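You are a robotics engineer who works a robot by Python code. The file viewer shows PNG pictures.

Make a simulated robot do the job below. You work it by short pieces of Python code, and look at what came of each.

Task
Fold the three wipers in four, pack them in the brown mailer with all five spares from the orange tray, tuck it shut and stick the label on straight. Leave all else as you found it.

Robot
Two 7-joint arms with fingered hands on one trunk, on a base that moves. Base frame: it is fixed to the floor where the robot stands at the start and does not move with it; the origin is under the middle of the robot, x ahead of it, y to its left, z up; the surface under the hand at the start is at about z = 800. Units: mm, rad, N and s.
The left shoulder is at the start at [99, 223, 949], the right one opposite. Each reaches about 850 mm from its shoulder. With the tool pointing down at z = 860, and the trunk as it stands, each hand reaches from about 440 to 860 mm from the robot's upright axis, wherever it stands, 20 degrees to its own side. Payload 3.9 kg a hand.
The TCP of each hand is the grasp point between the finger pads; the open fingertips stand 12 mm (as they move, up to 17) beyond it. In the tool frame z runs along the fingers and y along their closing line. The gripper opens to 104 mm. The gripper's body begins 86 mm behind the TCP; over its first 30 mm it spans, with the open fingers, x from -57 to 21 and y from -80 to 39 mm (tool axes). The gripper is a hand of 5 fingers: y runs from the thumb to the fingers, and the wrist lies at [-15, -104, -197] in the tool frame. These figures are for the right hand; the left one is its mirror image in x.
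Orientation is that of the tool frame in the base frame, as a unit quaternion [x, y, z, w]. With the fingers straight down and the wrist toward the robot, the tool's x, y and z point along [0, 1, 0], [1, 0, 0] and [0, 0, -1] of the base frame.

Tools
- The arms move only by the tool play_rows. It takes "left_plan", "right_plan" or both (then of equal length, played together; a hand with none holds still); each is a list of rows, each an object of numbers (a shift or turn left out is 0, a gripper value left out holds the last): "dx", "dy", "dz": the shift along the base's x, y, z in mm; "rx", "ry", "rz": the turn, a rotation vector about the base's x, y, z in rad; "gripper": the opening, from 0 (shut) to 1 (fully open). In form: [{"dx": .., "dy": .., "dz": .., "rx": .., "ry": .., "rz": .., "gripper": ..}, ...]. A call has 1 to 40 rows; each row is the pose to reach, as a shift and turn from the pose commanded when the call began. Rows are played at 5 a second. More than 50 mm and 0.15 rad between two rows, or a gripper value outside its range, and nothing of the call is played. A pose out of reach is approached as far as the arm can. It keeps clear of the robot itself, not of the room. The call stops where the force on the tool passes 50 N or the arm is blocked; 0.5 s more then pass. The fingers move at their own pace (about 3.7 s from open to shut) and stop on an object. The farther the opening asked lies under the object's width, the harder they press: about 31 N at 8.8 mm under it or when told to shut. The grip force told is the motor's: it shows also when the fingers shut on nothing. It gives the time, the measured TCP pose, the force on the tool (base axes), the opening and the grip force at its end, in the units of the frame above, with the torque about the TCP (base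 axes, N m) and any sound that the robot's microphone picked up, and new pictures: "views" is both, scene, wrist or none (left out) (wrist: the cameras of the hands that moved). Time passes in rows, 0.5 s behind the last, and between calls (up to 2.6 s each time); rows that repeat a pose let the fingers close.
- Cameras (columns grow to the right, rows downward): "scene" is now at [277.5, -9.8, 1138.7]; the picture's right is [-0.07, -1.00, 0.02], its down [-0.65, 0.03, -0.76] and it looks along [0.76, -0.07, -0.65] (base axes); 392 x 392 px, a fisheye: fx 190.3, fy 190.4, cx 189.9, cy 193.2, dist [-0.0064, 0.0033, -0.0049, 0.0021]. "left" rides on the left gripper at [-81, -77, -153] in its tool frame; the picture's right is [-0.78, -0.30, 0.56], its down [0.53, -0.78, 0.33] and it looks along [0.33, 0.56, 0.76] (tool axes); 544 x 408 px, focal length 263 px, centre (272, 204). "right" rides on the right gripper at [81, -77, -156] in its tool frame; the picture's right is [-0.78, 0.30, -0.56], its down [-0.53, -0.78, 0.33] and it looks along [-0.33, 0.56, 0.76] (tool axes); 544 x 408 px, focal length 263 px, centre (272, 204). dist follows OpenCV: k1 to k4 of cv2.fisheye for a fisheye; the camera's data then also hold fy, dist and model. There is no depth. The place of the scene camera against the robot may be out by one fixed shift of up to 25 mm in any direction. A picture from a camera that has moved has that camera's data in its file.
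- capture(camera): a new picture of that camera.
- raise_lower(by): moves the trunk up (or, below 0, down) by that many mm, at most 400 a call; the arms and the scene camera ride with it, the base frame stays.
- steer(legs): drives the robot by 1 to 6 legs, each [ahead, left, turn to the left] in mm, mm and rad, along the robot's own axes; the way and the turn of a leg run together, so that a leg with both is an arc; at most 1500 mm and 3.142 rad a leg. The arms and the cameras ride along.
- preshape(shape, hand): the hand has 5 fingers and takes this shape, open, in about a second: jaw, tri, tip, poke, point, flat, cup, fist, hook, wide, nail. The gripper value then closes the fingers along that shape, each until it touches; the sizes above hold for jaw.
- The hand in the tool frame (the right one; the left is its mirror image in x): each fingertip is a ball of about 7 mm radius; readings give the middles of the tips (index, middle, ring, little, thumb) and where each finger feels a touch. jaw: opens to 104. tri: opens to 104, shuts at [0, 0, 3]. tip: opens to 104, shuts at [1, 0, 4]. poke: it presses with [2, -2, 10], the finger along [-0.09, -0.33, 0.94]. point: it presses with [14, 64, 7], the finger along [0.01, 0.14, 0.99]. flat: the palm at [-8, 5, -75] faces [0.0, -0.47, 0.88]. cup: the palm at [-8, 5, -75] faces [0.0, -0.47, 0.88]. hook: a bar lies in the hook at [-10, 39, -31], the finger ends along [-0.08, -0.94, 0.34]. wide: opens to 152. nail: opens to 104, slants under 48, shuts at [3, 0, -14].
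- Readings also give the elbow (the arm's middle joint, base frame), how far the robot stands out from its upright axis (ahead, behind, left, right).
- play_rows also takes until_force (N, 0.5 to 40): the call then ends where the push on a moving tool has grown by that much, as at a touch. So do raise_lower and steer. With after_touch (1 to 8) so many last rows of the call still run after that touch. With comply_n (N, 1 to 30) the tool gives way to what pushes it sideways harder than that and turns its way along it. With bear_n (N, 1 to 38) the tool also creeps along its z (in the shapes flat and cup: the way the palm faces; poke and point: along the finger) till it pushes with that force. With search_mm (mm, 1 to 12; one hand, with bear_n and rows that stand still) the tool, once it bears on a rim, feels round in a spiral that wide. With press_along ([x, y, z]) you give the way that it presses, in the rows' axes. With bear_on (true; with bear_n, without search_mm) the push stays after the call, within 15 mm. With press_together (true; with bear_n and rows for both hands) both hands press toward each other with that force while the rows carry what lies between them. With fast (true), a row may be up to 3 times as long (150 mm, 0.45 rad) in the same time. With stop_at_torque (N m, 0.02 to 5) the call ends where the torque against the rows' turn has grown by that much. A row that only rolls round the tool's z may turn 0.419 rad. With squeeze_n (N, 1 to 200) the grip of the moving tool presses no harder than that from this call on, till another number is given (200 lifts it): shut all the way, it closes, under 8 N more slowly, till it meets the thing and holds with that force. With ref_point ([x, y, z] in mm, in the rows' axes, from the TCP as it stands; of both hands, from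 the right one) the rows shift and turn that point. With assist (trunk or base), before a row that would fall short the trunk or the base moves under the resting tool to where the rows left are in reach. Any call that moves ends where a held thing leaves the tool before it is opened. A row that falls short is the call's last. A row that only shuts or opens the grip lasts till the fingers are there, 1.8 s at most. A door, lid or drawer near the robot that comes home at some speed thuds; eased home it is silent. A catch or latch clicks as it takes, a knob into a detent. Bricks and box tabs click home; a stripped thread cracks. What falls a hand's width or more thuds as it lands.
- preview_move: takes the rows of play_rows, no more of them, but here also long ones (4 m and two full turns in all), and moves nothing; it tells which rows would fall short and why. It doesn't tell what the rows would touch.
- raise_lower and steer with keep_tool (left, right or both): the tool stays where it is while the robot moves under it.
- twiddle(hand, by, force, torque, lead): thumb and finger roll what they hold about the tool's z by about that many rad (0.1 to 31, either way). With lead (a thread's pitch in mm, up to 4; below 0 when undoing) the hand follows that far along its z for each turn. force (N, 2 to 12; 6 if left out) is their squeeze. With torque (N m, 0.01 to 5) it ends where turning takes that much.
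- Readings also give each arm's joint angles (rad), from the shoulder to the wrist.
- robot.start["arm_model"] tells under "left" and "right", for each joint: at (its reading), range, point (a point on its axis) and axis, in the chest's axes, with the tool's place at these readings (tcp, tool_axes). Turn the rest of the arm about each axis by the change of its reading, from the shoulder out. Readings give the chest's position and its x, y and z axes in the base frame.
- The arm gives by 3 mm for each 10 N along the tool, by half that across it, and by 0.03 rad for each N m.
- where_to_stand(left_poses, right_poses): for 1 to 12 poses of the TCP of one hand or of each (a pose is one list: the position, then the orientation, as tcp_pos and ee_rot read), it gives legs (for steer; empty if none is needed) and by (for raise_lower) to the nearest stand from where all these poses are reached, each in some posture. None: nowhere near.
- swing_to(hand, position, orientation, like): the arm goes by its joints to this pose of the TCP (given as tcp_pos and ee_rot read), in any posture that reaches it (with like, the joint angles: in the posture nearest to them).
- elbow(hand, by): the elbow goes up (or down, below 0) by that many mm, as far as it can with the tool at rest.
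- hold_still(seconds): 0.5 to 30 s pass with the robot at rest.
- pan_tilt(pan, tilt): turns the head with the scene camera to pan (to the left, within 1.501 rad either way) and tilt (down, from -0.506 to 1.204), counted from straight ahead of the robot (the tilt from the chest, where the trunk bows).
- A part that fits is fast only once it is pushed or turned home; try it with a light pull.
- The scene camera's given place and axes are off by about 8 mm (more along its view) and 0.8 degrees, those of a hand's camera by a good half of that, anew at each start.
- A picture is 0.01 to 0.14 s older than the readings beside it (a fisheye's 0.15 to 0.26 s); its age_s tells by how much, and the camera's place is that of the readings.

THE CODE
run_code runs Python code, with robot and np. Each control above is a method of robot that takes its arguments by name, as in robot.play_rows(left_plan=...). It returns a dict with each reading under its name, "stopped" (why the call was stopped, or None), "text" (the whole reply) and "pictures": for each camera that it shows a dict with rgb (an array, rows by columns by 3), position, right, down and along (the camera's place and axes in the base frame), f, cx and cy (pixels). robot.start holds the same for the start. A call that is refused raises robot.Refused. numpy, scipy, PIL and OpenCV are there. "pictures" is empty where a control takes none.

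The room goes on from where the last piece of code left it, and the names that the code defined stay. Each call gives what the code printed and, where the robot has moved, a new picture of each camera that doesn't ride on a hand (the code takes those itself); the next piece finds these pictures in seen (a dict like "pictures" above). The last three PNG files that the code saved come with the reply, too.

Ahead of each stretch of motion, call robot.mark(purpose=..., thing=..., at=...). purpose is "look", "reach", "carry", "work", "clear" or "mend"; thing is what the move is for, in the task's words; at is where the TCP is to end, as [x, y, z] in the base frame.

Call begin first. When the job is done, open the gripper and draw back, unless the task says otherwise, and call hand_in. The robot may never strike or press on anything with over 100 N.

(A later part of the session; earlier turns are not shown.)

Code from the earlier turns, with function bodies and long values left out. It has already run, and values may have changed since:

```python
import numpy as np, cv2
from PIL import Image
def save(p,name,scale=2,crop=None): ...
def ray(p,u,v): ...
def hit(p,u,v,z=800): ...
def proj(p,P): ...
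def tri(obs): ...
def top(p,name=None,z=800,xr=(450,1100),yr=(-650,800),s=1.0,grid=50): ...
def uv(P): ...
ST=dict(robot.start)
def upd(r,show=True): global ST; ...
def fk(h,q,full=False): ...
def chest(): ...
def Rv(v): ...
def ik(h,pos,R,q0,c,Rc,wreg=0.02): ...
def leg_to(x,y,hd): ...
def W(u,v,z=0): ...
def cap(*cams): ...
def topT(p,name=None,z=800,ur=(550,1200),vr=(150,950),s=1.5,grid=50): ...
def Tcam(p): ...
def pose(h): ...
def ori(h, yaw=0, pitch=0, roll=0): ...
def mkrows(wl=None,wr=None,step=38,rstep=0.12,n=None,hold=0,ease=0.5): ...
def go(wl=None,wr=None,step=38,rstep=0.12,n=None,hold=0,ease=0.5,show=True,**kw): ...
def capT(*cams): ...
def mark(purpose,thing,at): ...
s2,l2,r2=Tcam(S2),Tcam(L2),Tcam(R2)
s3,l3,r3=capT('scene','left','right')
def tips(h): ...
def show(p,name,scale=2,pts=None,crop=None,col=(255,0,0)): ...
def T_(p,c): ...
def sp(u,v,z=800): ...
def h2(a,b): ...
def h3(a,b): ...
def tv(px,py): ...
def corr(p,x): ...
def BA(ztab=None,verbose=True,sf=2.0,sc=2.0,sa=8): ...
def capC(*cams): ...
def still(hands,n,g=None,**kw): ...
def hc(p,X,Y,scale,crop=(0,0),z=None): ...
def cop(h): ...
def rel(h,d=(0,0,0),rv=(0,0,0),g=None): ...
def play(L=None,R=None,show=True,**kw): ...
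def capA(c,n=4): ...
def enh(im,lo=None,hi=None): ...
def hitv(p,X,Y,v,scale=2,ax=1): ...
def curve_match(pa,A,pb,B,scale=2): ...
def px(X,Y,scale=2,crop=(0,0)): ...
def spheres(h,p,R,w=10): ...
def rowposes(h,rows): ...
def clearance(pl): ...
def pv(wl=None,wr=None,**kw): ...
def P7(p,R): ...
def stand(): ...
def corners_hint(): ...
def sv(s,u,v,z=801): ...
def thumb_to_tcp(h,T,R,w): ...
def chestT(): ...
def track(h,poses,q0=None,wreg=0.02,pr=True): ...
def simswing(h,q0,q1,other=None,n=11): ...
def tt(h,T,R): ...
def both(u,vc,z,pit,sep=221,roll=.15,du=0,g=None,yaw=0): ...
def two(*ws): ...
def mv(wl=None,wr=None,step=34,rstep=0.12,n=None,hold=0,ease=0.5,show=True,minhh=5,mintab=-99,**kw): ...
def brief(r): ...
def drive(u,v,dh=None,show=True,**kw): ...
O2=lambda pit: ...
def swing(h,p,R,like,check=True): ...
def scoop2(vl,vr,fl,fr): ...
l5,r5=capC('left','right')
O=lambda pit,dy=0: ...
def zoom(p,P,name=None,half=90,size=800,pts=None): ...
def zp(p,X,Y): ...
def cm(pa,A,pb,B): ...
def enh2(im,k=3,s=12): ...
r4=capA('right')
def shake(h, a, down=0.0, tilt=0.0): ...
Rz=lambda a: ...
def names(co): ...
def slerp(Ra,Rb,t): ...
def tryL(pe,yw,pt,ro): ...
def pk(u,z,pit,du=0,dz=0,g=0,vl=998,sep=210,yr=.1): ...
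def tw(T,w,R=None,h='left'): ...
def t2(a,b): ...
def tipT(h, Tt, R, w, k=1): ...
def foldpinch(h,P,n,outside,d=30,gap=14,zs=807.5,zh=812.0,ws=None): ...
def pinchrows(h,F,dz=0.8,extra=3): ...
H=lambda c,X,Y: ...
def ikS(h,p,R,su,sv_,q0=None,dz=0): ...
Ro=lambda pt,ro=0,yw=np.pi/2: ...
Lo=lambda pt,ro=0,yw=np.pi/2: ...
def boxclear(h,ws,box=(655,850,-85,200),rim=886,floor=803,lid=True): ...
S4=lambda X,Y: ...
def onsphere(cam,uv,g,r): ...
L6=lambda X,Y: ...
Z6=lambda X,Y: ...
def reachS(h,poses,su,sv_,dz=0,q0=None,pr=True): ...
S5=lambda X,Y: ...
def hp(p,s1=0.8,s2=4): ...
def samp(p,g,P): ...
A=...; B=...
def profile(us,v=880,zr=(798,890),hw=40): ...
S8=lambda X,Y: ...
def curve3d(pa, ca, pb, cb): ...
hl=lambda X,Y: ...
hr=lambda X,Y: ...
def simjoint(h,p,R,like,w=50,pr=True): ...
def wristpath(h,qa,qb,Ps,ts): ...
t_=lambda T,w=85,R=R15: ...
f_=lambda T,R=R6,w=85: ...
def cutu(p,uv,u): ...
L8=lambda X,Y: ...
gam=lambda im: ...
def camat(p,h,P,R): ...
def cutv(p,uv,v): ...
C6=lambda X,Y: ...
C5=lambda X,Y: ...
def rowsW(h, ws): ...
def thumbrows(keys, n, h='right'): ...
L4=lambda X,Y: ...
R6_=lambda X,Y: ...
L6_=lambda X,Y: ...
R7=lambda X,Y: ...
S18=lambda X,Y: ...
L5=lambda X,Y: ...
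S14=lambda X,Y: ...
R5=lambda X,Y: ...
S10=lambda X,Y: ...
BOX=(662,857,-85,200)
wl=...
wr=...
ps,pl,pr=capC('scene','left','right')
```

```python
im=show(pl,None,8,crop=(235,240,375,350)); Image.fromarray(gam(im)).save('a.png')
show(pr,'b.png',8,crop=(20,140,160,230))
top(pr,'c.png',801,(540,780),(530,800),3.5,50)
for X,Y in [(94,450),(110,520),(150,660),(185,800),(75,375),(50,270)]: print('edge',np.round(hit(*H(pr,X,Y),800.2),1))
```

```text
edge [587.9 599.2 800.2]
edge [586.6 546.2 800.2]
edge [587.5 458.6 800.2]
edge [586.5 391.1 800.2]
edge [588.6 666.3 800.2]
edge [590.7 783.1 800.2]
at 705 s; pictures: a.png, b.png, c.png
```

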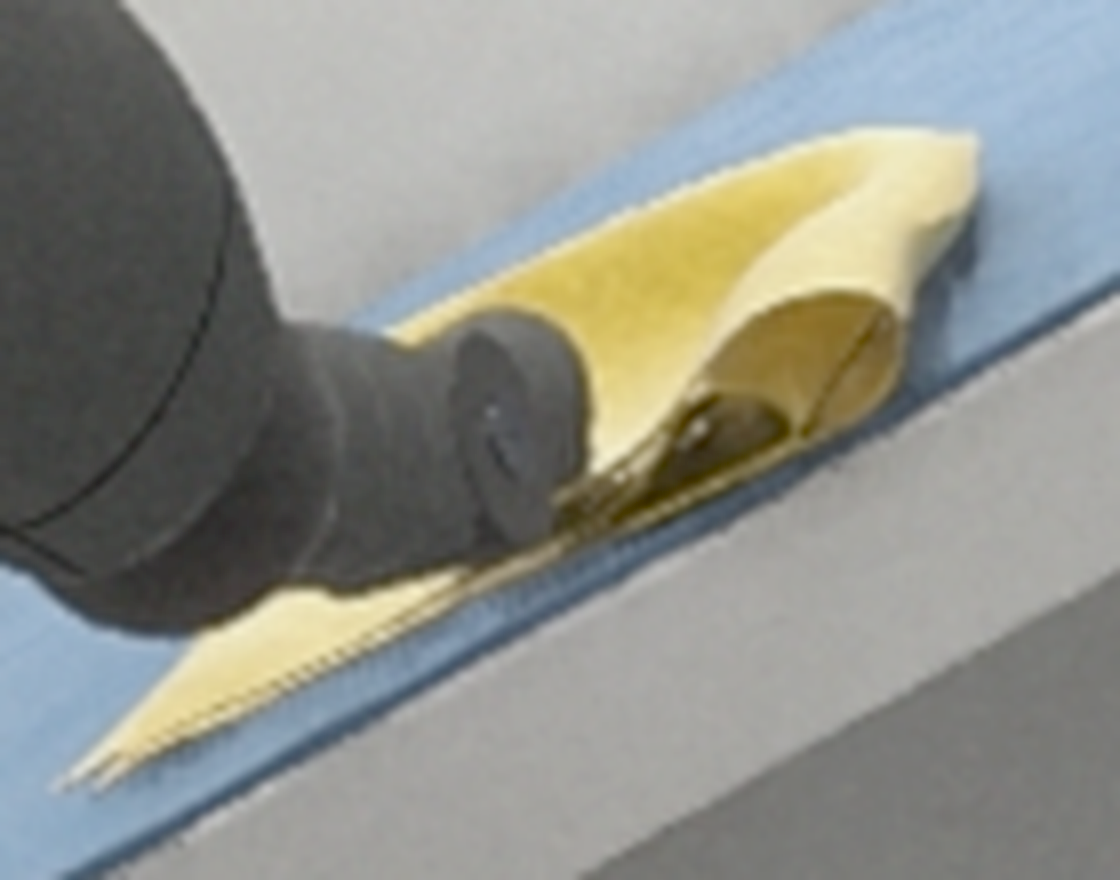

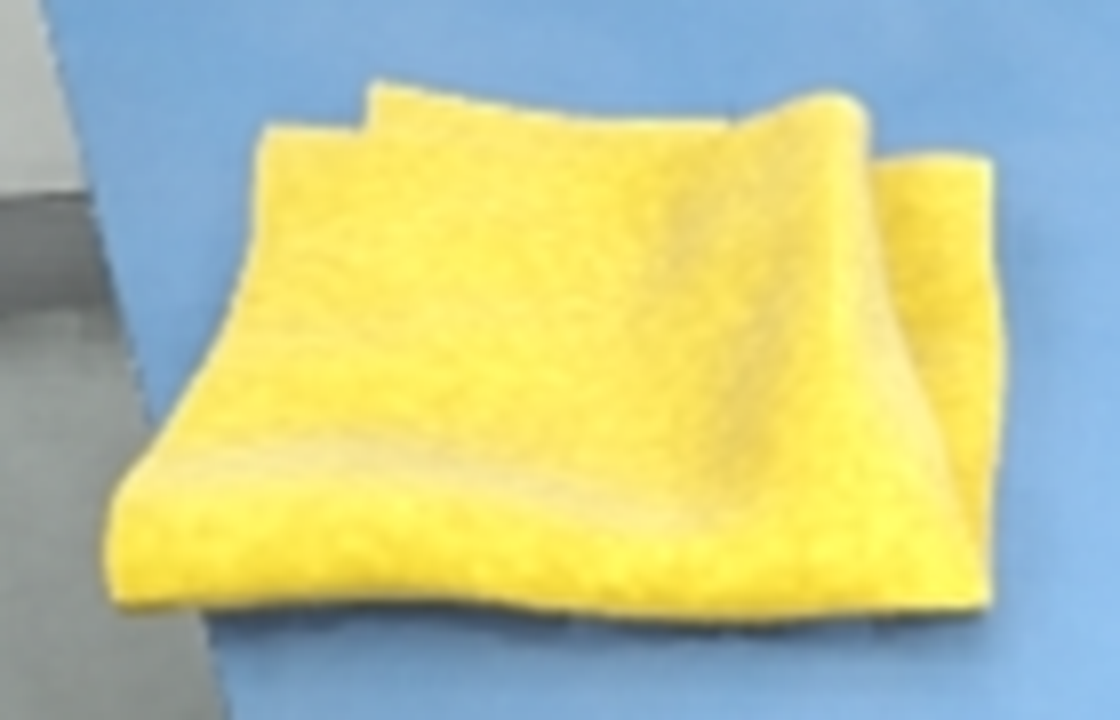

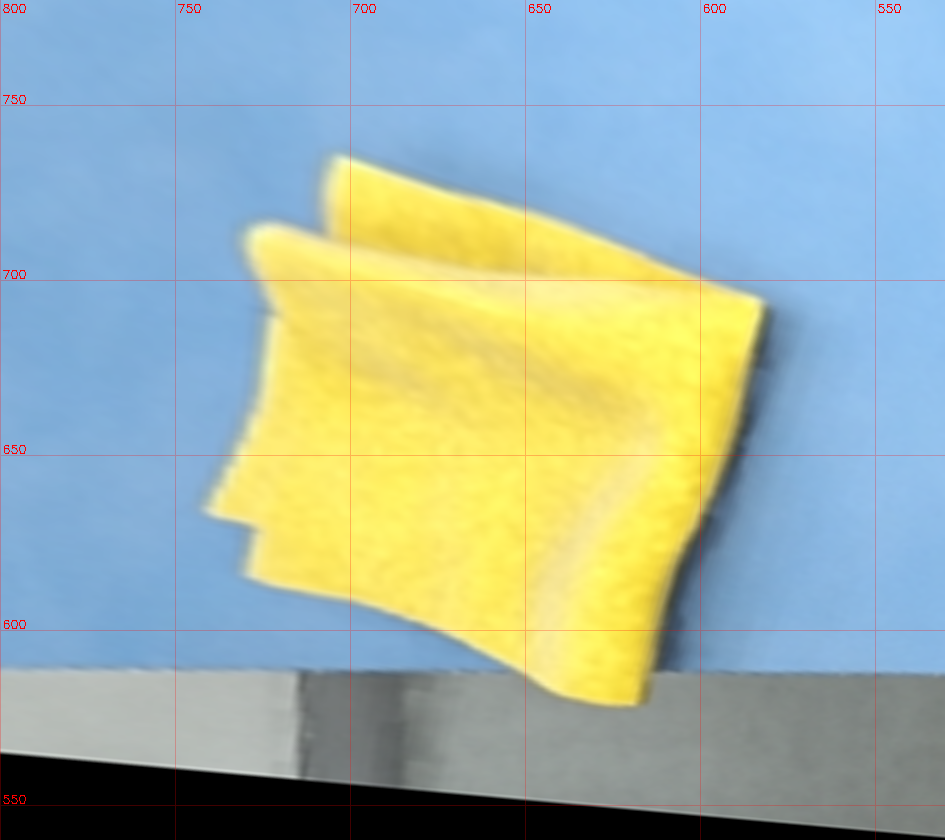

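```python
RY=ori('left',.25,1.22,0)
mark('reach','yellow wiper',tw((581,623,785),40,RY)[0])
mv([tw((548,630,805),40,RY),tw((568,625,785),40,RY)],None,step=22)
p0,_=pose('left'); print(tips('left')[4])
rows=[rel('left',tw((u_,625-(u_-568)*.13,785),40,RY)[0]-p0) for u_ in (572,575,577,579,581,583)]
r=play(rows,None,until_force=2.0); print(tips('left')[4], ST.get('left_touch'), [k for k in ST if 'left' in k])
pl,pr=capC('left','right'); im=show(pl,None,4,crop=(200,170,440,380)); Image.fromarray(gam(im)).save('a.png'); show(pr,'b.png',6,crop=(0,120,170,260))
```

```text
4 rows hand-hand (278, 3, 12, 12)  table (np.float64(5.8), 3, 'left', 16)
t=706.7 stopped=None
 L uvz[574.66 623.48 812.1 ] z^[0.91, -0.23, -0.34] y^[0.33, -0.09, 0.94] F[0.29 1.36 0.2 ] w=39.8 g=0.2 q=[-0.6, 0.1, 0.0, 1.8, -0.2, 0.7, 0.3]
 R uvz[700.03 379.98 984.4 ] z^[0.03, 0.41, -0.91] y^[0.73, 0.61, 0.3] F[ 1.05 -0.24  0.5 ] w=39.3 g=0.0 q=[0.9, 0.7, -0.8, 2.0, 1.2, -1.0, 0.3]
[568.11 624.78 784.73]
t=708.5 stopped=stopped in row 6 (left hand): the force on the tool changed by as much as was asked; the commanded pose now lies on the row's line, as far along as the tool got
 L uvz[587.12 620.91 811.1 ] z^[0.91, -0.23, -0.34] y^[0.33, -0.08, 0.94] F[-0.29  1.17  0.5 ] w=40.1 g=0.0 q=[-0.5, 0.1, -0.0, 1.8, -0.2, 0.6, 0.3]
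 R uvz[700.36 379.83 984.1 ] z^[0.03, 0.41, -0.91] y^[0.73, 0.61, 0.3] F[ 0.95 -0.25  0.5 ] w=39.3 g=0.0 q=[0.9, 0.7, -0.8, 2.0, 1.2, -1.0, 0.3]
[580.53 622.19 783.74] [None, None, None, None, [-2.2, -10.0, 10.9]] ['left_tcp_pos', 'left_ee_rot', 'left_ft_force', 'left_ft_torque', 'left_grip_width', 'left_gripper_force', 'left_shape', 'left_fingertips', 'left_joint angles', 'left_elbow', 'trunk travel left (down, up)', "left joints allow a turn about the tool's z of", 'left_mean force', 'left_touch', 'stopped in row 1 (left hand)', 'stopped in row 2 (left hand)', 'left hand out of reach, approached as far as the arm can', 'stopped in row 7 (left hand)', 'stopped in row 6 (left hand)']
at 709 s; pictures: scene, a.png, b.png
```

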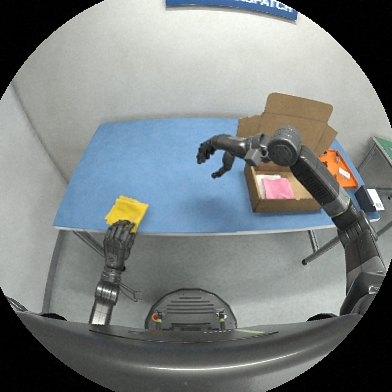

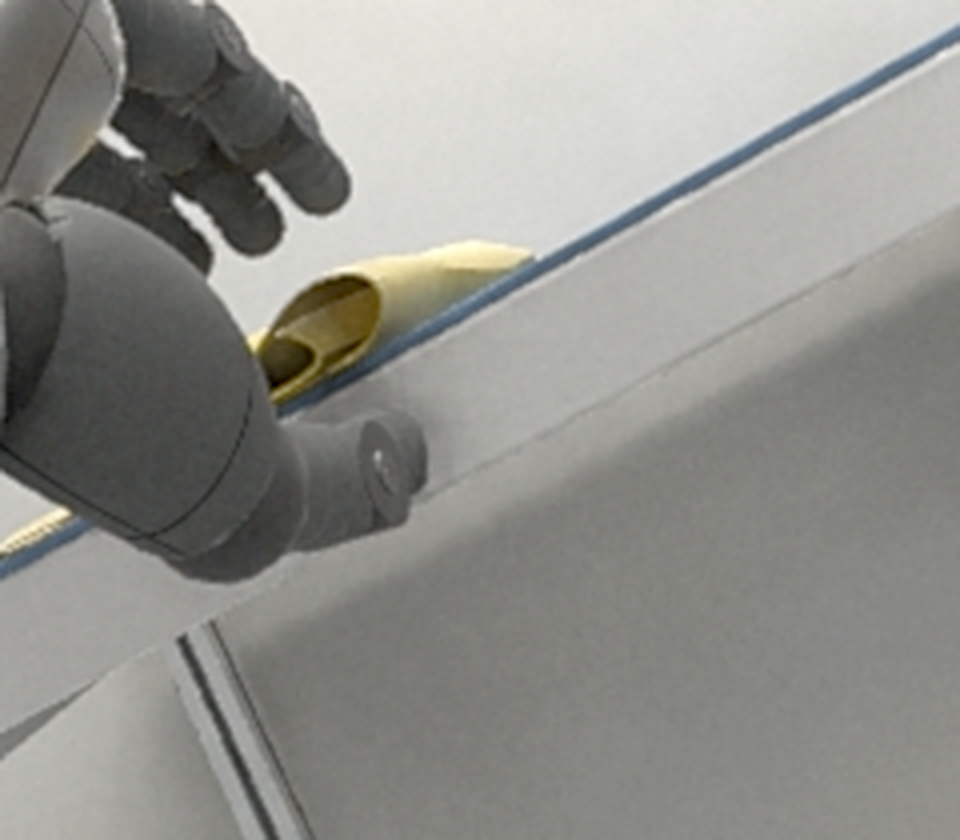

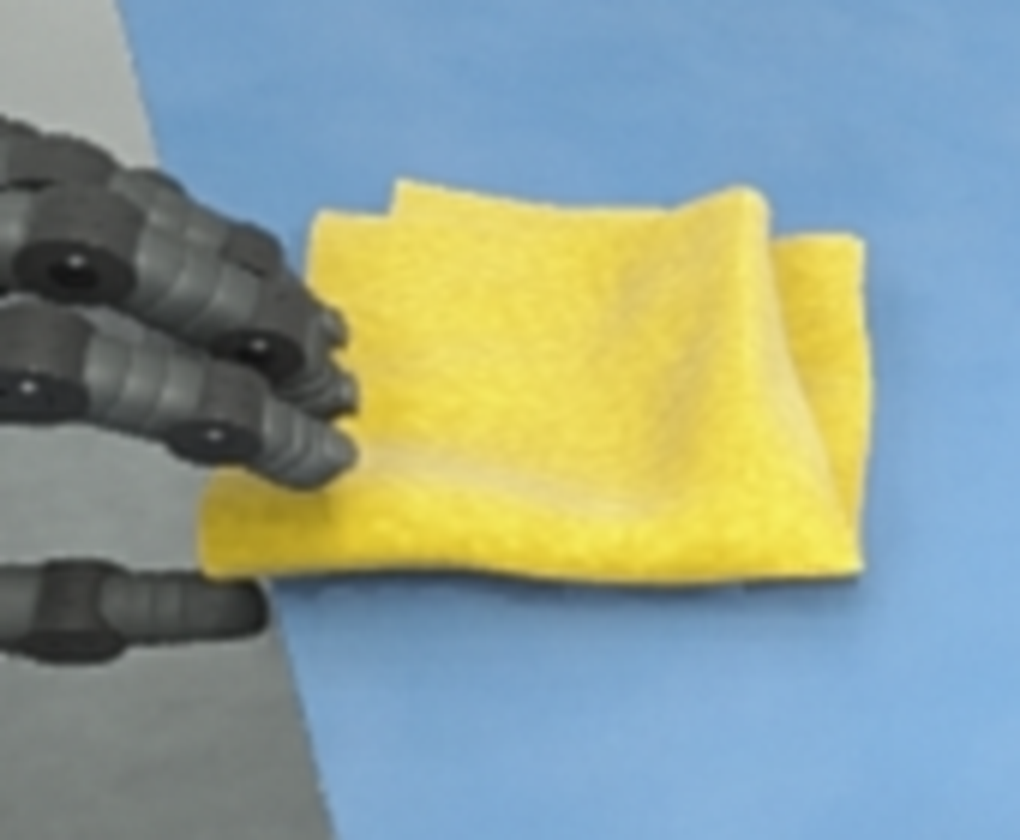

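```python
def Z(p,crop,s,X,Y): return (crop[0]+X/s-.5,crop[1]+Y/s-.5)
cr=(200,170,440,380)
for nm,(X,Y) in dict(right=(381,310),botr=(358,355),inner=(318,355),bot=(325,378),botl=(278,403),top=(340,276),thumb=(393,440)).items():
    print(nm,np.round(cutu(pl,Z(pl,cr,4,X,Y),579.5),1))
print(proj(pl,tips('left')[4:5]))
```

```text
right [579.5 612.5 806.7]
botr [579.5 620.3 801.6]
inner [579.5 626.9 805.2]
bot [579.5 627.7 801. ]
botl [579.5 637.8 801.3]
top [579.5 616.1 815.9]
thumb [579.5 622.1 785.5]
[[299.03 281.61]]
at 709 s; pictures: none, as the robot has not moved
```

```python
p0,R0=pose('left'); t0=tips('left')[4]
K=[(579.8,623.3,788),(579.8,624.3,793),(579.8,624.8,797.5),(580,625,801.5),(581,625,805),(583,625,808),(586.5,625.5,810.5)]
mark('work','yellow wiper',p0+np.array(K[-1])-t0)
r=play([rel('left',np.array(k)-t0) for k in K],None,until_force=6); print(tips('left')[4], ST.get('left_touch'))
pl,pr=capC('left','right'); im=show(pl,None,4,crop=(200,170,440,380)); Image.fromarray(gam(im)).save('a.png'); show(pr,'b.png',6,crop=(0,120,170,260))
```

```text
t=710.5 stopped=None
 L uvz[593.72 625.21 838.5 ] z^[0.91, -0.23, -0.34] y^[0.33, -0.09, 0.94] F[-0.06  1.    0.3 ] w=40.0 g=0.0 q=[-0.5, 0.2, -0.0, 1.9, -0.2, 0.5, 0.4]
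 R uvz[700.23 380.01 984.2 ] z^[0.03, 0.41, -0.91] y^[0.73, 0.61, 0.3] F[ 1.07 -0.34  0.3 ] w=39.3 g=0.2 q=[0.9, 0.7, -0.8, 2.0, 1.2, -1.0, 0.3]
[587.12 626.5  811.14] [None, None, None, None, [-2.2, -10.0, 10.9]]
at 710 s; pictures: scene, a.png, b.png
```

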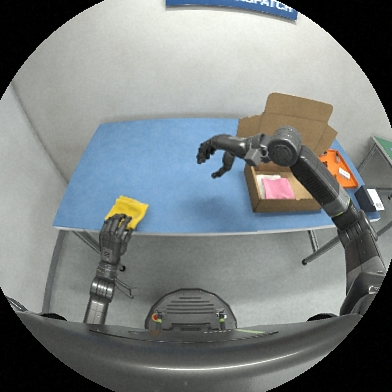

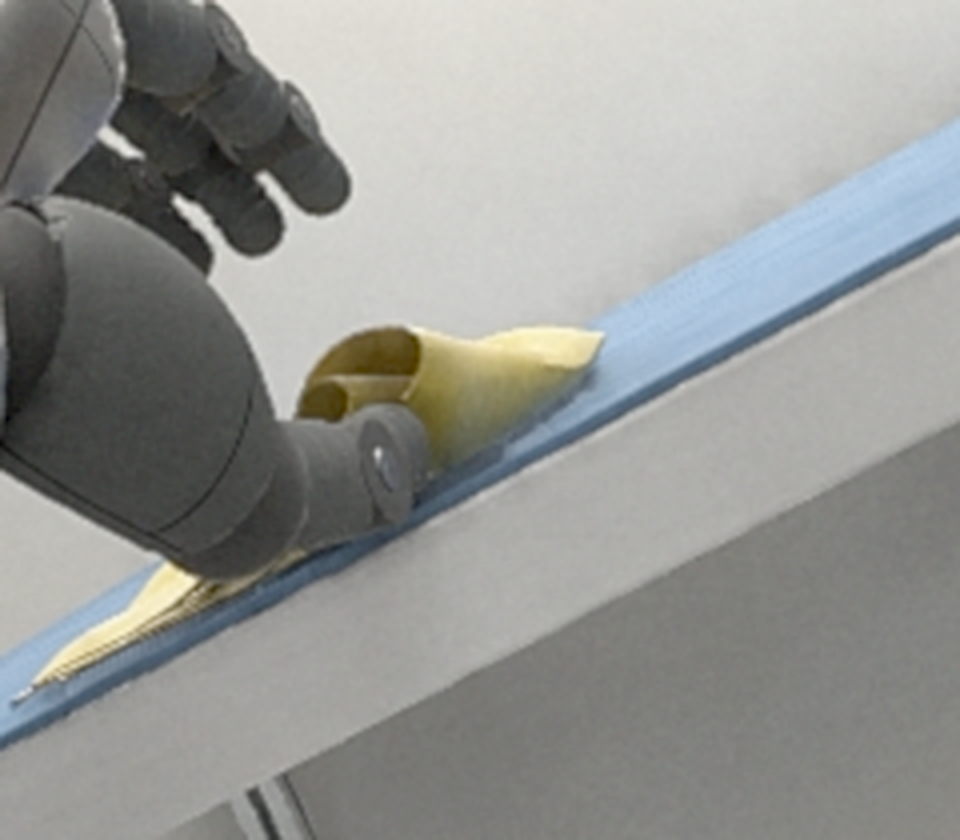

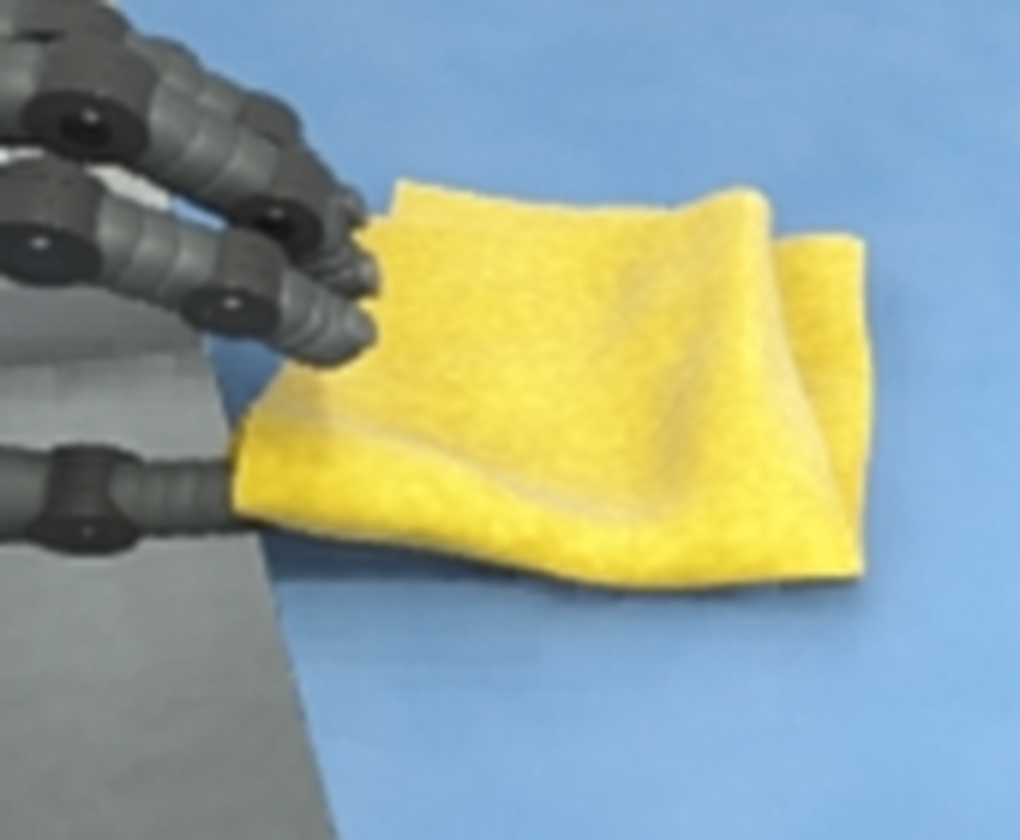

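```python
p0,R0=pose('left'); t0=tips('left')[4]
K=[(591,627.5,810),(596,629,809.7),(601,630.5,809.7),(606,632,809.7),(611,633.5,809.7)]
mark('reach','yellow wiper',p0+np.array(K[-1])-t0)
r=play([rel('left',np.array(k)-t0) for k in K],None,until_force=5); print(tips('left')[4], ST.get('left_touch'))
pl,pr=capC('left','right'); im=show(pl,None,4,crop=(200,170,440,380)); Image.fromarray(gam(im)).save('a.png'); show(pr,'b.png',6,crop=(0,120,170,260))
```

```text
t=712.0 stopped=None
 L uvz[617.23 632.09 837.  ] z^[0.91, -0.23, -0.34] y^[0.33, -0.08, 0.94] F[-0.57  1.02  0.4 ] w=39.8 g=0.1 q=[-0.4, 0.2, -0.0, 1.9, -0.2, 0.5, 0.4]
 R uvz[700.33 380.03 984.2 ] z^[0.03, 0.41, -0.91] y^[0.73, 0.61, 0.3] F[ 1.1  -0.53  0.5 ] w=39.3 g=0.1 q=[0.9, 0.7, -0.8, 2.0, 1.2, -1.0, 0.3]
  > left_touch: [-, -, -, -, [-0.1, -45.0, -14.8]]
[610.65 633.36 809.64] [None, None, None, None, [-0.1, -45.0, -14.8]]
at 712 s; pictures: scene, a.png, b.png
```

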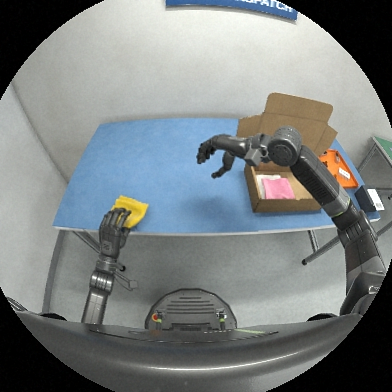

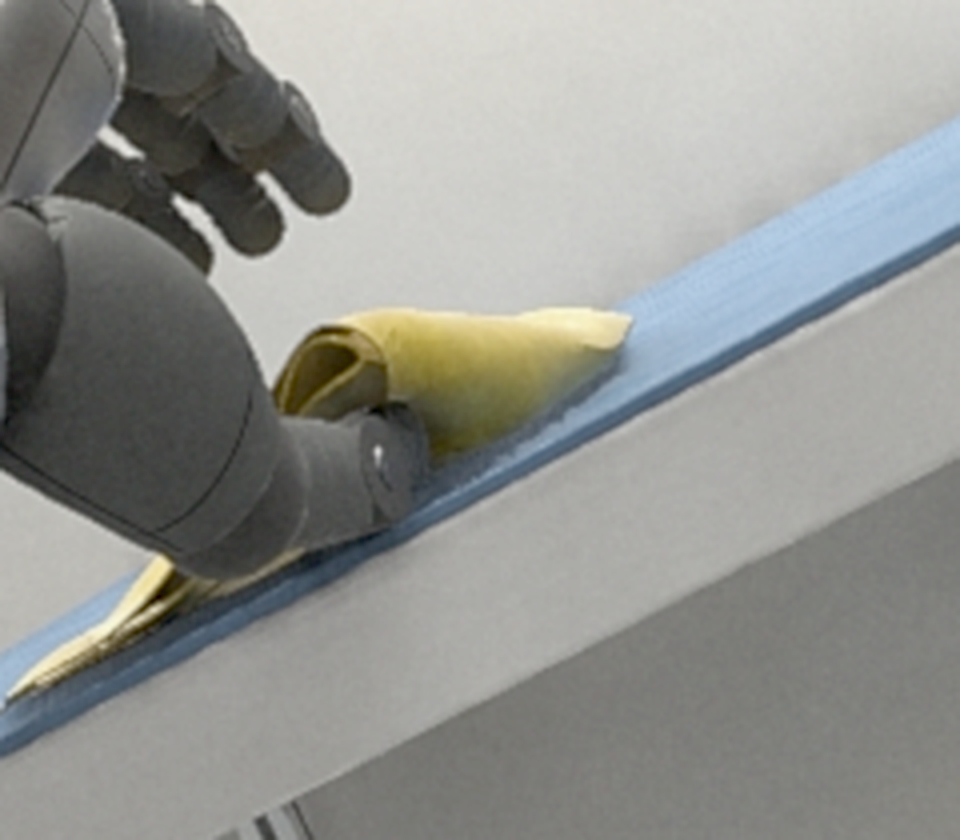

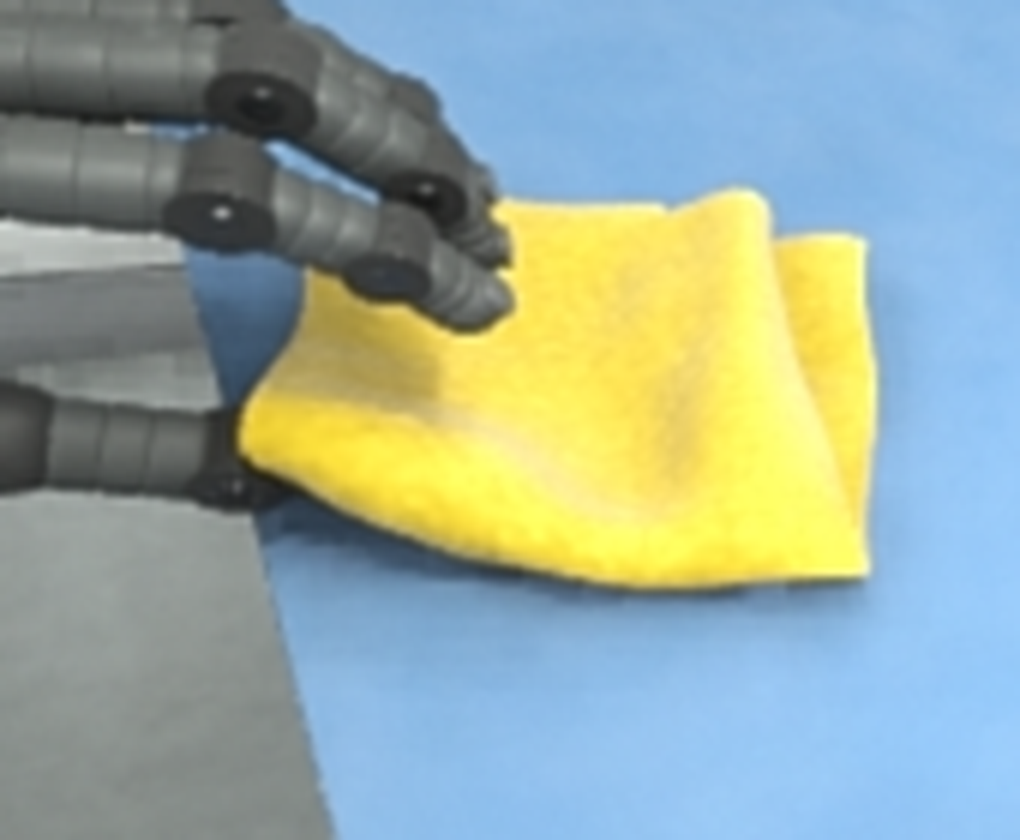

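```python
p0,R0=pose('left')
mark('reach','yellow wiper',p0-12*R0[:,1])
rows=[rel('left',-R0[:,1]*d+np.array([0,0,e]),g=g) for d,e,g in [(0,1,34),(1.5,1,28),(3.5,1,22),(6,1,16),(8.5,1,10),(10.5,1,4),(12,1,0),(12,1,0),(12,1,0)]]
r=play(rows,None); print(np.round(tips('left')), ST.get('left_touch'))
pl,pr=capC('left','right'); im=show(pl,None,4,crop=(200,170,440,380)); Image.fromarray(gam(im)).save('a.png'); show(pr,'b.png',6,crop=(0,120,170,260))
```

```text
t=714.2 stopped=None
 L uvz[613.56 632.92 826.3 ] z^[0.91, -0.23, -0.34] y^[0.33, -0.09, 0.94] F[-0.09  1.2   0.2 ] w=0.0 g=31.0 q=[-0.5, 0.2, -0.0, 1.8, -0.2, 0.6, 0.4]
 R uvz[700.33 380.03 984.2 ] z^[0.03, 0.41, -0.91] y^[0.73, 0.61, 0.3] F[ 1.08 -0.44  0.5 ] w=39.3 g=0.1 q=[0.9, 0.7, -0.8, 2.0, 1.2, -1.0, 0.3]
  > left_mean force: [-0.05, 1.16, 0.32]
  > right_mean force: [0.93, -0.53, 0.46]
[[617. 624. 828.]
 [622. 644. 829.]
 [620. 660. 826.]
 [613. 677. 833.]
 [615. 632. 818.]] [None, None, None, None, [-0.1, -45.0, -14.8]]
at 714 s; pictures: scene, a.png, b.png
```

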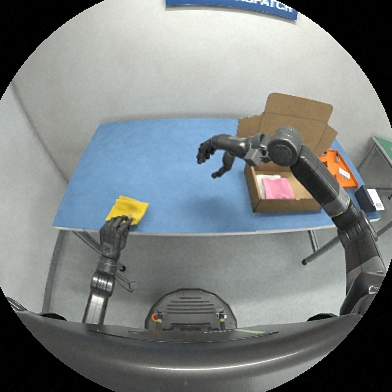

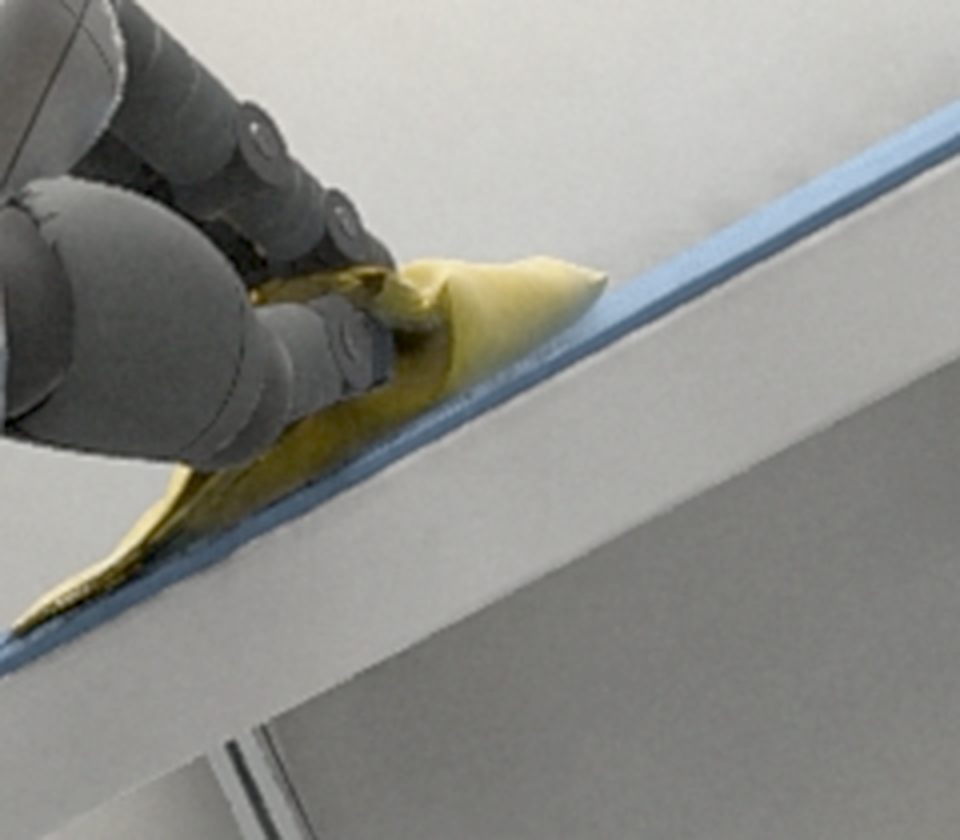

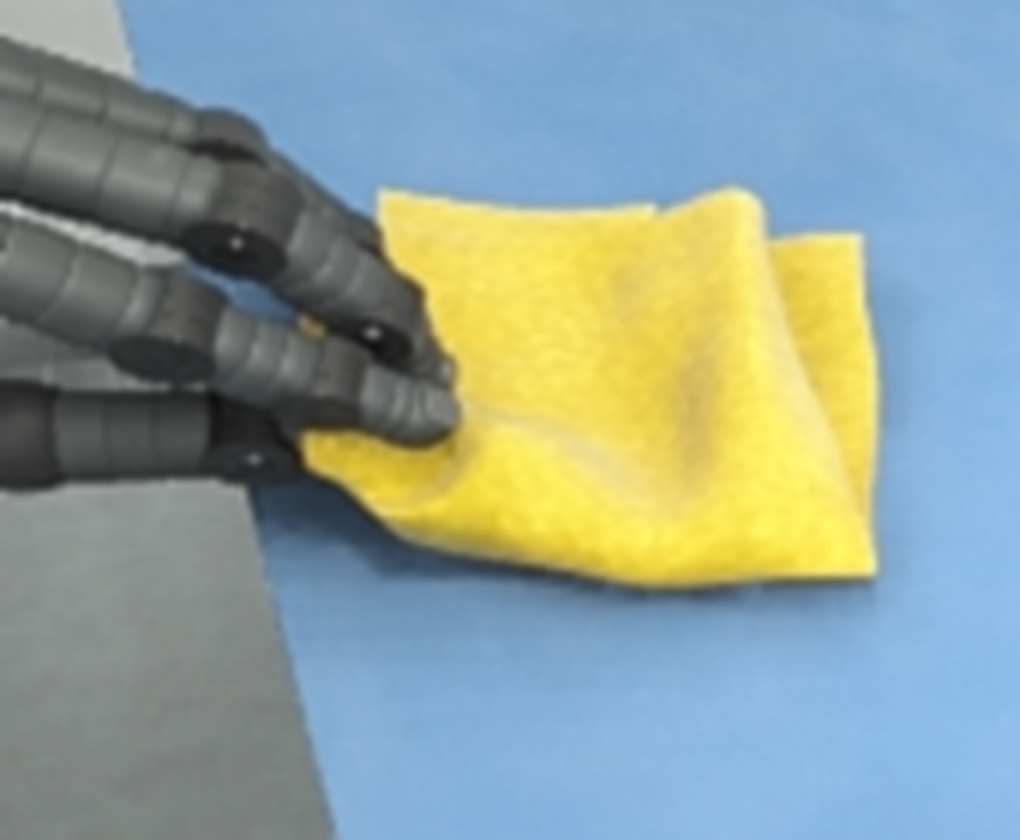

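```python
wl=[((628,638,865),ori('left',.17,1.05,.17),None),((655,648,920),ori('left',.08,.75,.42),None),((690,635,980),ori('left',0,.42,.62),None),((720,555,1010),ori('left',0,.25,.72),None)]
reachS('left',wl,230,431)
mark('carry','yellow wiper',wl[-1][0])
mv(wl,None,step=26,rstep=.1)
ps,pl,pr=capC('scene','left','right')
show(ps,'a.png',6,crop=(80,90,250,240)); show(pl,'b.png',2); show(pr,'c.png',2)
```

```text
0 [-0.43, 0.43, -0.08, 2.06, 0.05, 0.18, 0.38] e=0,0.00 
1 [-0.25, 0.82, -0.1, 2.22, 0.36, -0.26, 0.68] e=0,0.00 
2 [0.21, 1.01, -0.27, 2.2, 0.83, -0.64, 0.86] e=0,0.00 
3 [0.66, 0.85, -0.59, 2.11, 0.87, -0.89, 1.07] e=0,0.00 
15 rows hand-hand (133, 14, 12, 12)  table (np.float64(16.3), 0, 'left', 17)
t=718.7 stopped=None
 L uvz[ 719.79  554.66 1009.7 ] z^[0.18, -0.66, -0.73] y^[0.97, 0.0, 0.24] F[ 0.38  0.16 -0.5 ] w=0.0 g=30.7 q=[0.7, 0.9, -0.6, 2.1, 0.9, -0.9, 1.1]
 R uvz[701.76 380.56 983.5 ] z^[0.03, 0.41, -0.91] y^[0.73, 0.62, 0.29] F[ 0.97 -0.35  0.4 ] w=39.3 g=0.1 q=[0.9, 0.7, -0.8, 2.0, 1.2, -1.0, 0.3]
at 719 s; pictures: scene, a.png, b.png, c.png
```

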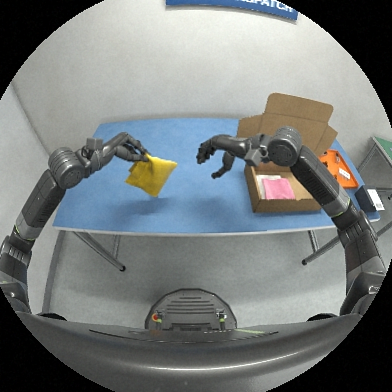

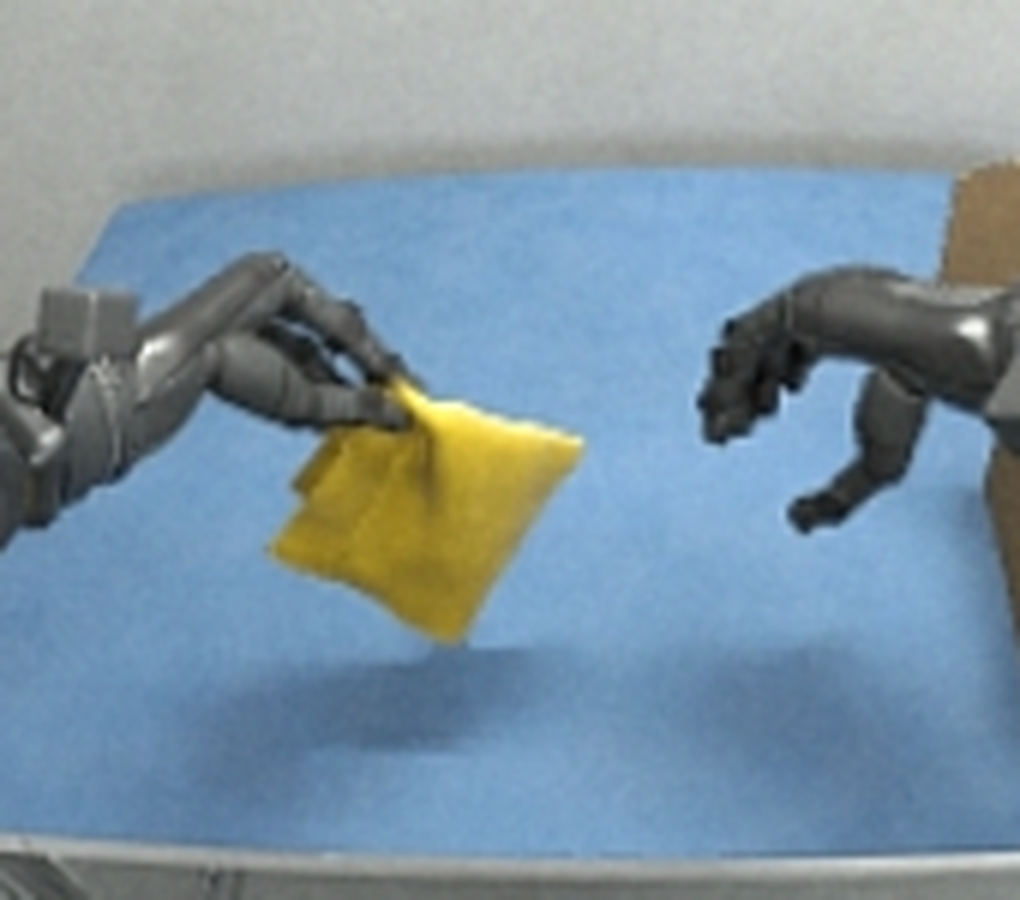

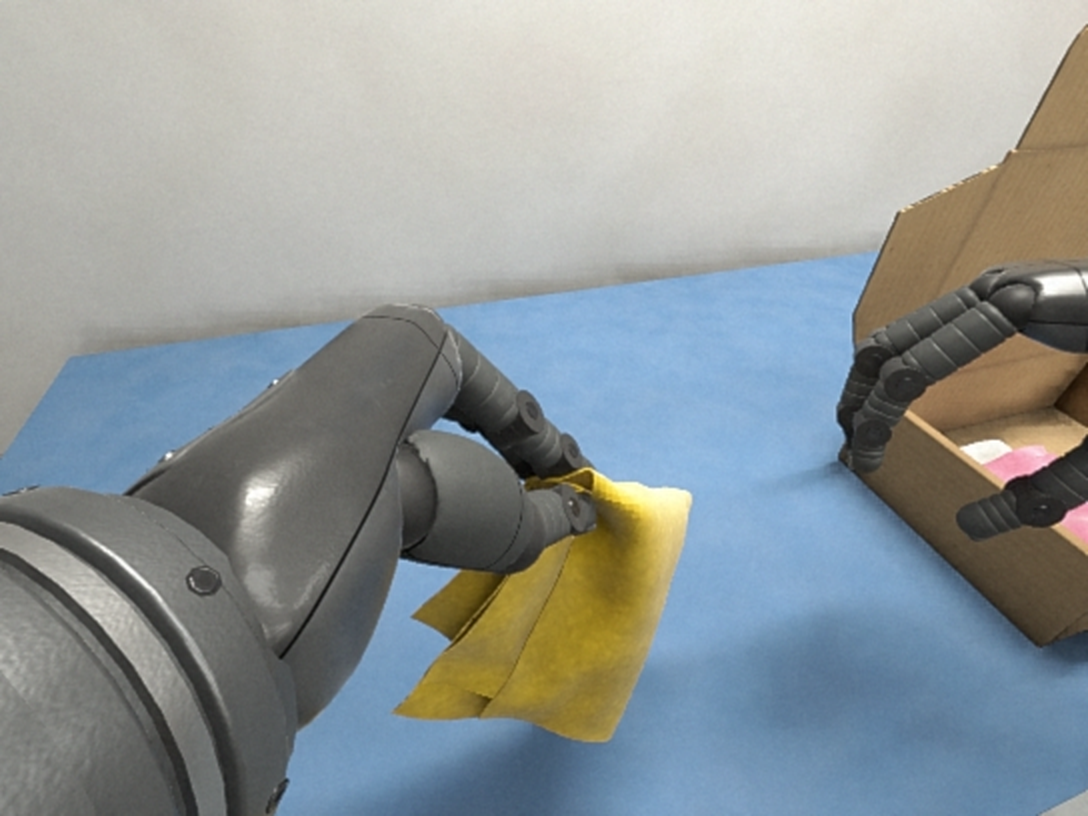

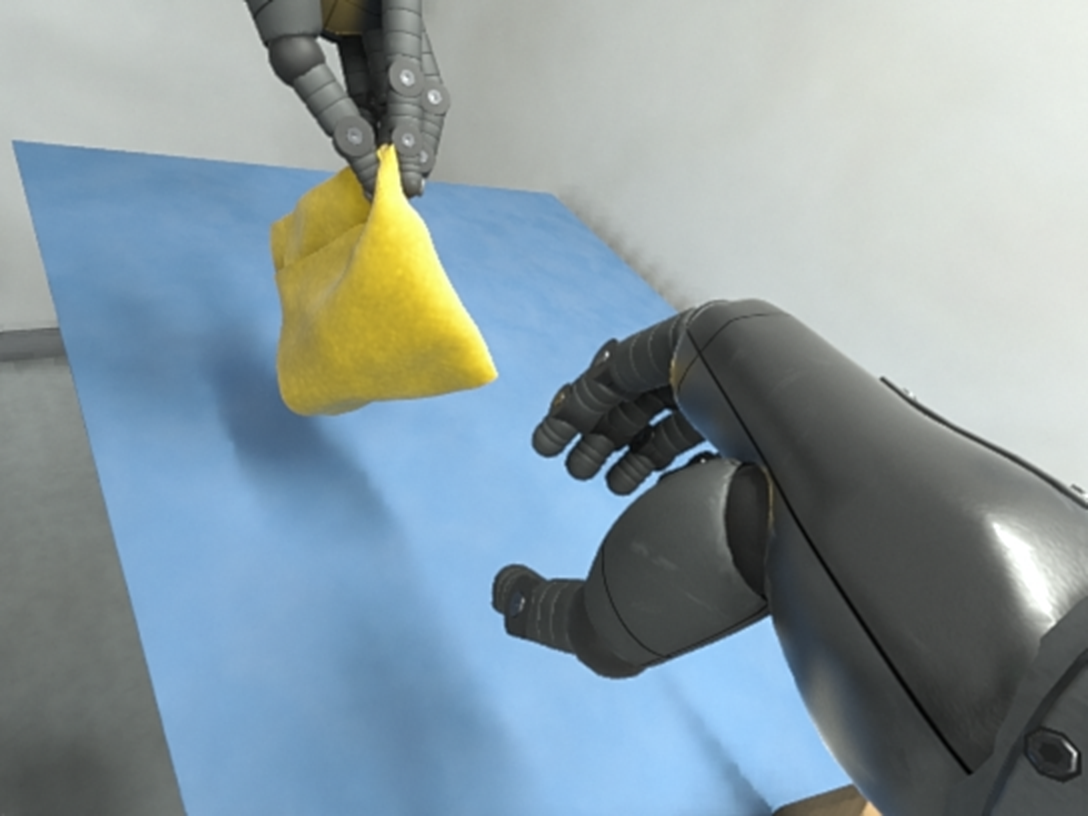

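```python
cs=(80,90,250,240)
S=lambda X,Y:(ps,Z(ps,cs,6,X,Y))
A,r1=tri([H(pl,588,470),H(pr,388,145)]); B,r2=tri([H(pl,691,493),H(pr,497,377),S(583,440)]); Cc,r3=tri([H(pl,605,741),H(pr,300,414),S(460,645)])
D,r4=tri([H(pl,394,713),S(268,550)]); E,r5=tri([H(pl,481,716),H(pr,277,270)]); F_,r6=tri([H(pl,412,617),S(293,487)])
for n,p_,r_ in zip('ABCDEF',(A,B,Cc,D,E,F_),(r1,r2,r3,r4,r5,r6)): print(n,np.round(p_),np.round(r_,1))
print(np.linalg.norm(B-A),np.linalg.norm(Cc-B),np.linalg.norm(D-A))
d1=(B-A)/np.linalg.norm(B-A); d2=(Cc-B); d2-=d1*(d1@d2); d2/=np.linalg.norm(d2); nn=np.cross(d1,d2); print(d1,d2,nn)
print(np.round(tips('left')))
show(pr,'a.png',5,crop=(120,50,270,220),pts=np.array([A+t*(B-A) for t in np.linspace(0,1,6)])); show(pl,'b.png',5,crop=(185,215,365,385),pts=np.array([A+t*(B-A) for t in np.linspace(0,1,6)]))
```

```text
Traceback (most recent call last):
  File "code286", line 3, in <module>
    A,r1=tri([H(pl,588,470),H(pr,388,145)]); B,r2=tri([H(pl,691,493),H(pr,497,377),S(583,440)]); Cc,r3=tri([H(pl,605,741),H(pr,300,414),S(460,645)])
                                                  ~~~^^^^^^^^^^^^^^^^^^^^^^^^^^^^^^^^^^^^^^^^^^
  File "code2", line 26, in tri
    for p,u,v in obs:
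        ^^^^^
ValueError: not enough values to unpack (expected 3, got 2)
at 719 s; pictures: none, as the robot has not moved
```

```python
S=lambda X,Y:(ps,*Z(ps,cs,6,X,Y))
A,r1=tri([H(pl,588,470),H(pr,388,145)]); B,r2=tri([H(pl,691,493),H(pr,497,377),S(583,440)]); Cc,r3=tri([H(pl,605,741),H(pr,300,414),S(460,645)])
D,r4=tri([H(pl,394,713),S(268,550)]); E,r5=tri([H(pl,481,716),H(pr,277,270)]); F_,r6=tri([H(pl,412,617),S(293,487)])
for n_,p_,r_ in zip('ABCDEF',(A,B,Cc,D,E,F_),(r1,r2,r3,r4,r5,r6)): print(n_,np.round(p_),np.round(r_,1))
print(np.linalg.norm(B-A),np.linalg.norm(Cc-B),np.linalg.norm(D-A))
d1=(B-A)/np.linalg.norm(B-A); d2=(Cc-B); d2-=d1*(d1@d2); d2/=np.linalg.norm(d2); nn=np.cross(d1,d2); print(d1,d2,nn)
print(np.round(tips('left')))
show(pr,'a.png',5,crop=(120,50,270,220),pts=np.array([A+t*(B-A) for t in np.linspace(0,1,6)])); show(pl,'b.png',5,crop=(185,215,365,385),pts=np.array([A+t*(B-A) for t in np.linspace(0,1,6)]))
```

```text
A [ 713.  550. 1028.] [0.3 0.3]
B [752. 470. 950.] [1.1 1.4 0.9]
C [682. 541. 865.] [4.3 3.  1.6]
D [695. 635. 933.] [1.4 1.4]
E [687. 602. 925.] [1.7 1.7]
F [725. 622. 948.] [0.6 0.6]
118.5627871729468 131.27697163966812 128.8345776721538
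[ 0.33 -0.68 -0.66] [-0.5   0.47 -0.73] [ 0.8   0.57 -0.18]
[[ 725.  546. 1011.]
 [ 726.  558. 1004.]
 [ 724.  576.  992.]
 [ 727.  595.  992.]
 [ 713.  551. 1006.]]
at 719 s; pictures: a.png, b.png
```

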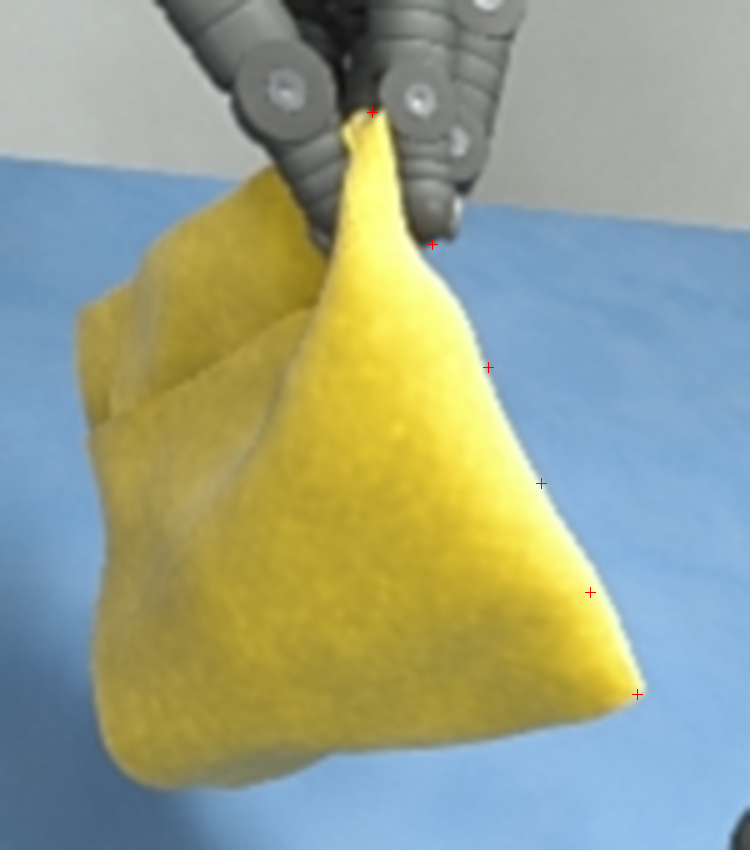

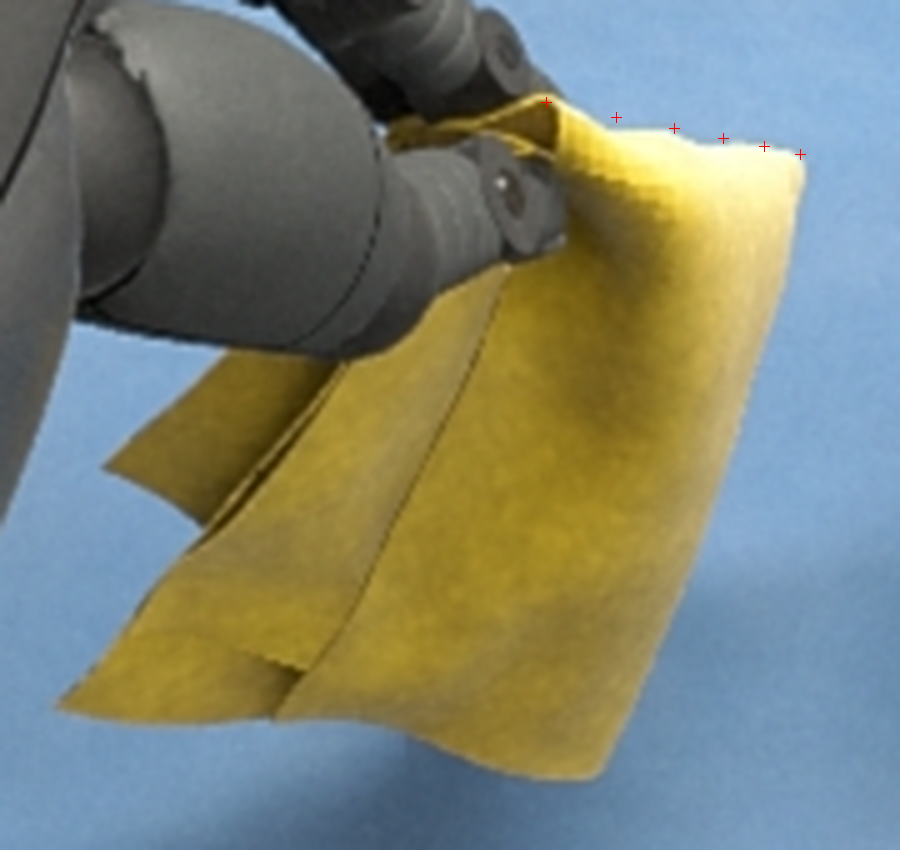

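```python
RG=ori('right',.5,-.08,.72); print(np.round(RG,2).T, RG[:,0]@d1)
M=A+.56*(B-A); G=M+20*RG[:,2]-2*RG[:,1]; print(M,G)
wr=[(np.array([735,425,1012]),ori('right',.6,.1,.55),50),(G-52*RG[:,2],RG,50),(G,RG,50)]
reachS('right',wr,230,431)
pv(None,wr,step=22,rstep=.1)
```

```text
[[-0.31  0.69  0.66]
 [ 0.87  0.48 -0.08]
 [-0.37  0.55 -0.75]] -0.9998998677140298
[734.67 505.54 984.55] [725.55 515.58 969.72]
0 [1.17, 0.59, -0.99, 1.66, 1.45, -1.02, 0.45] e=0,0.00 
1 [1.25, 0.42, -1.09, 1.48, 1.5, -1.03, 0.66] e=0,0.00 
2 [1.18, 0.39, -1.14, 1.52, 1.4, -0.95, 0.73] e=0,0.00 
10 rows: every row is in reach || hand-hand (30, 8, 13, 12)  table (np.float64(140.6), 9, 'right', 15)
at 719 s; pictures: scene
```

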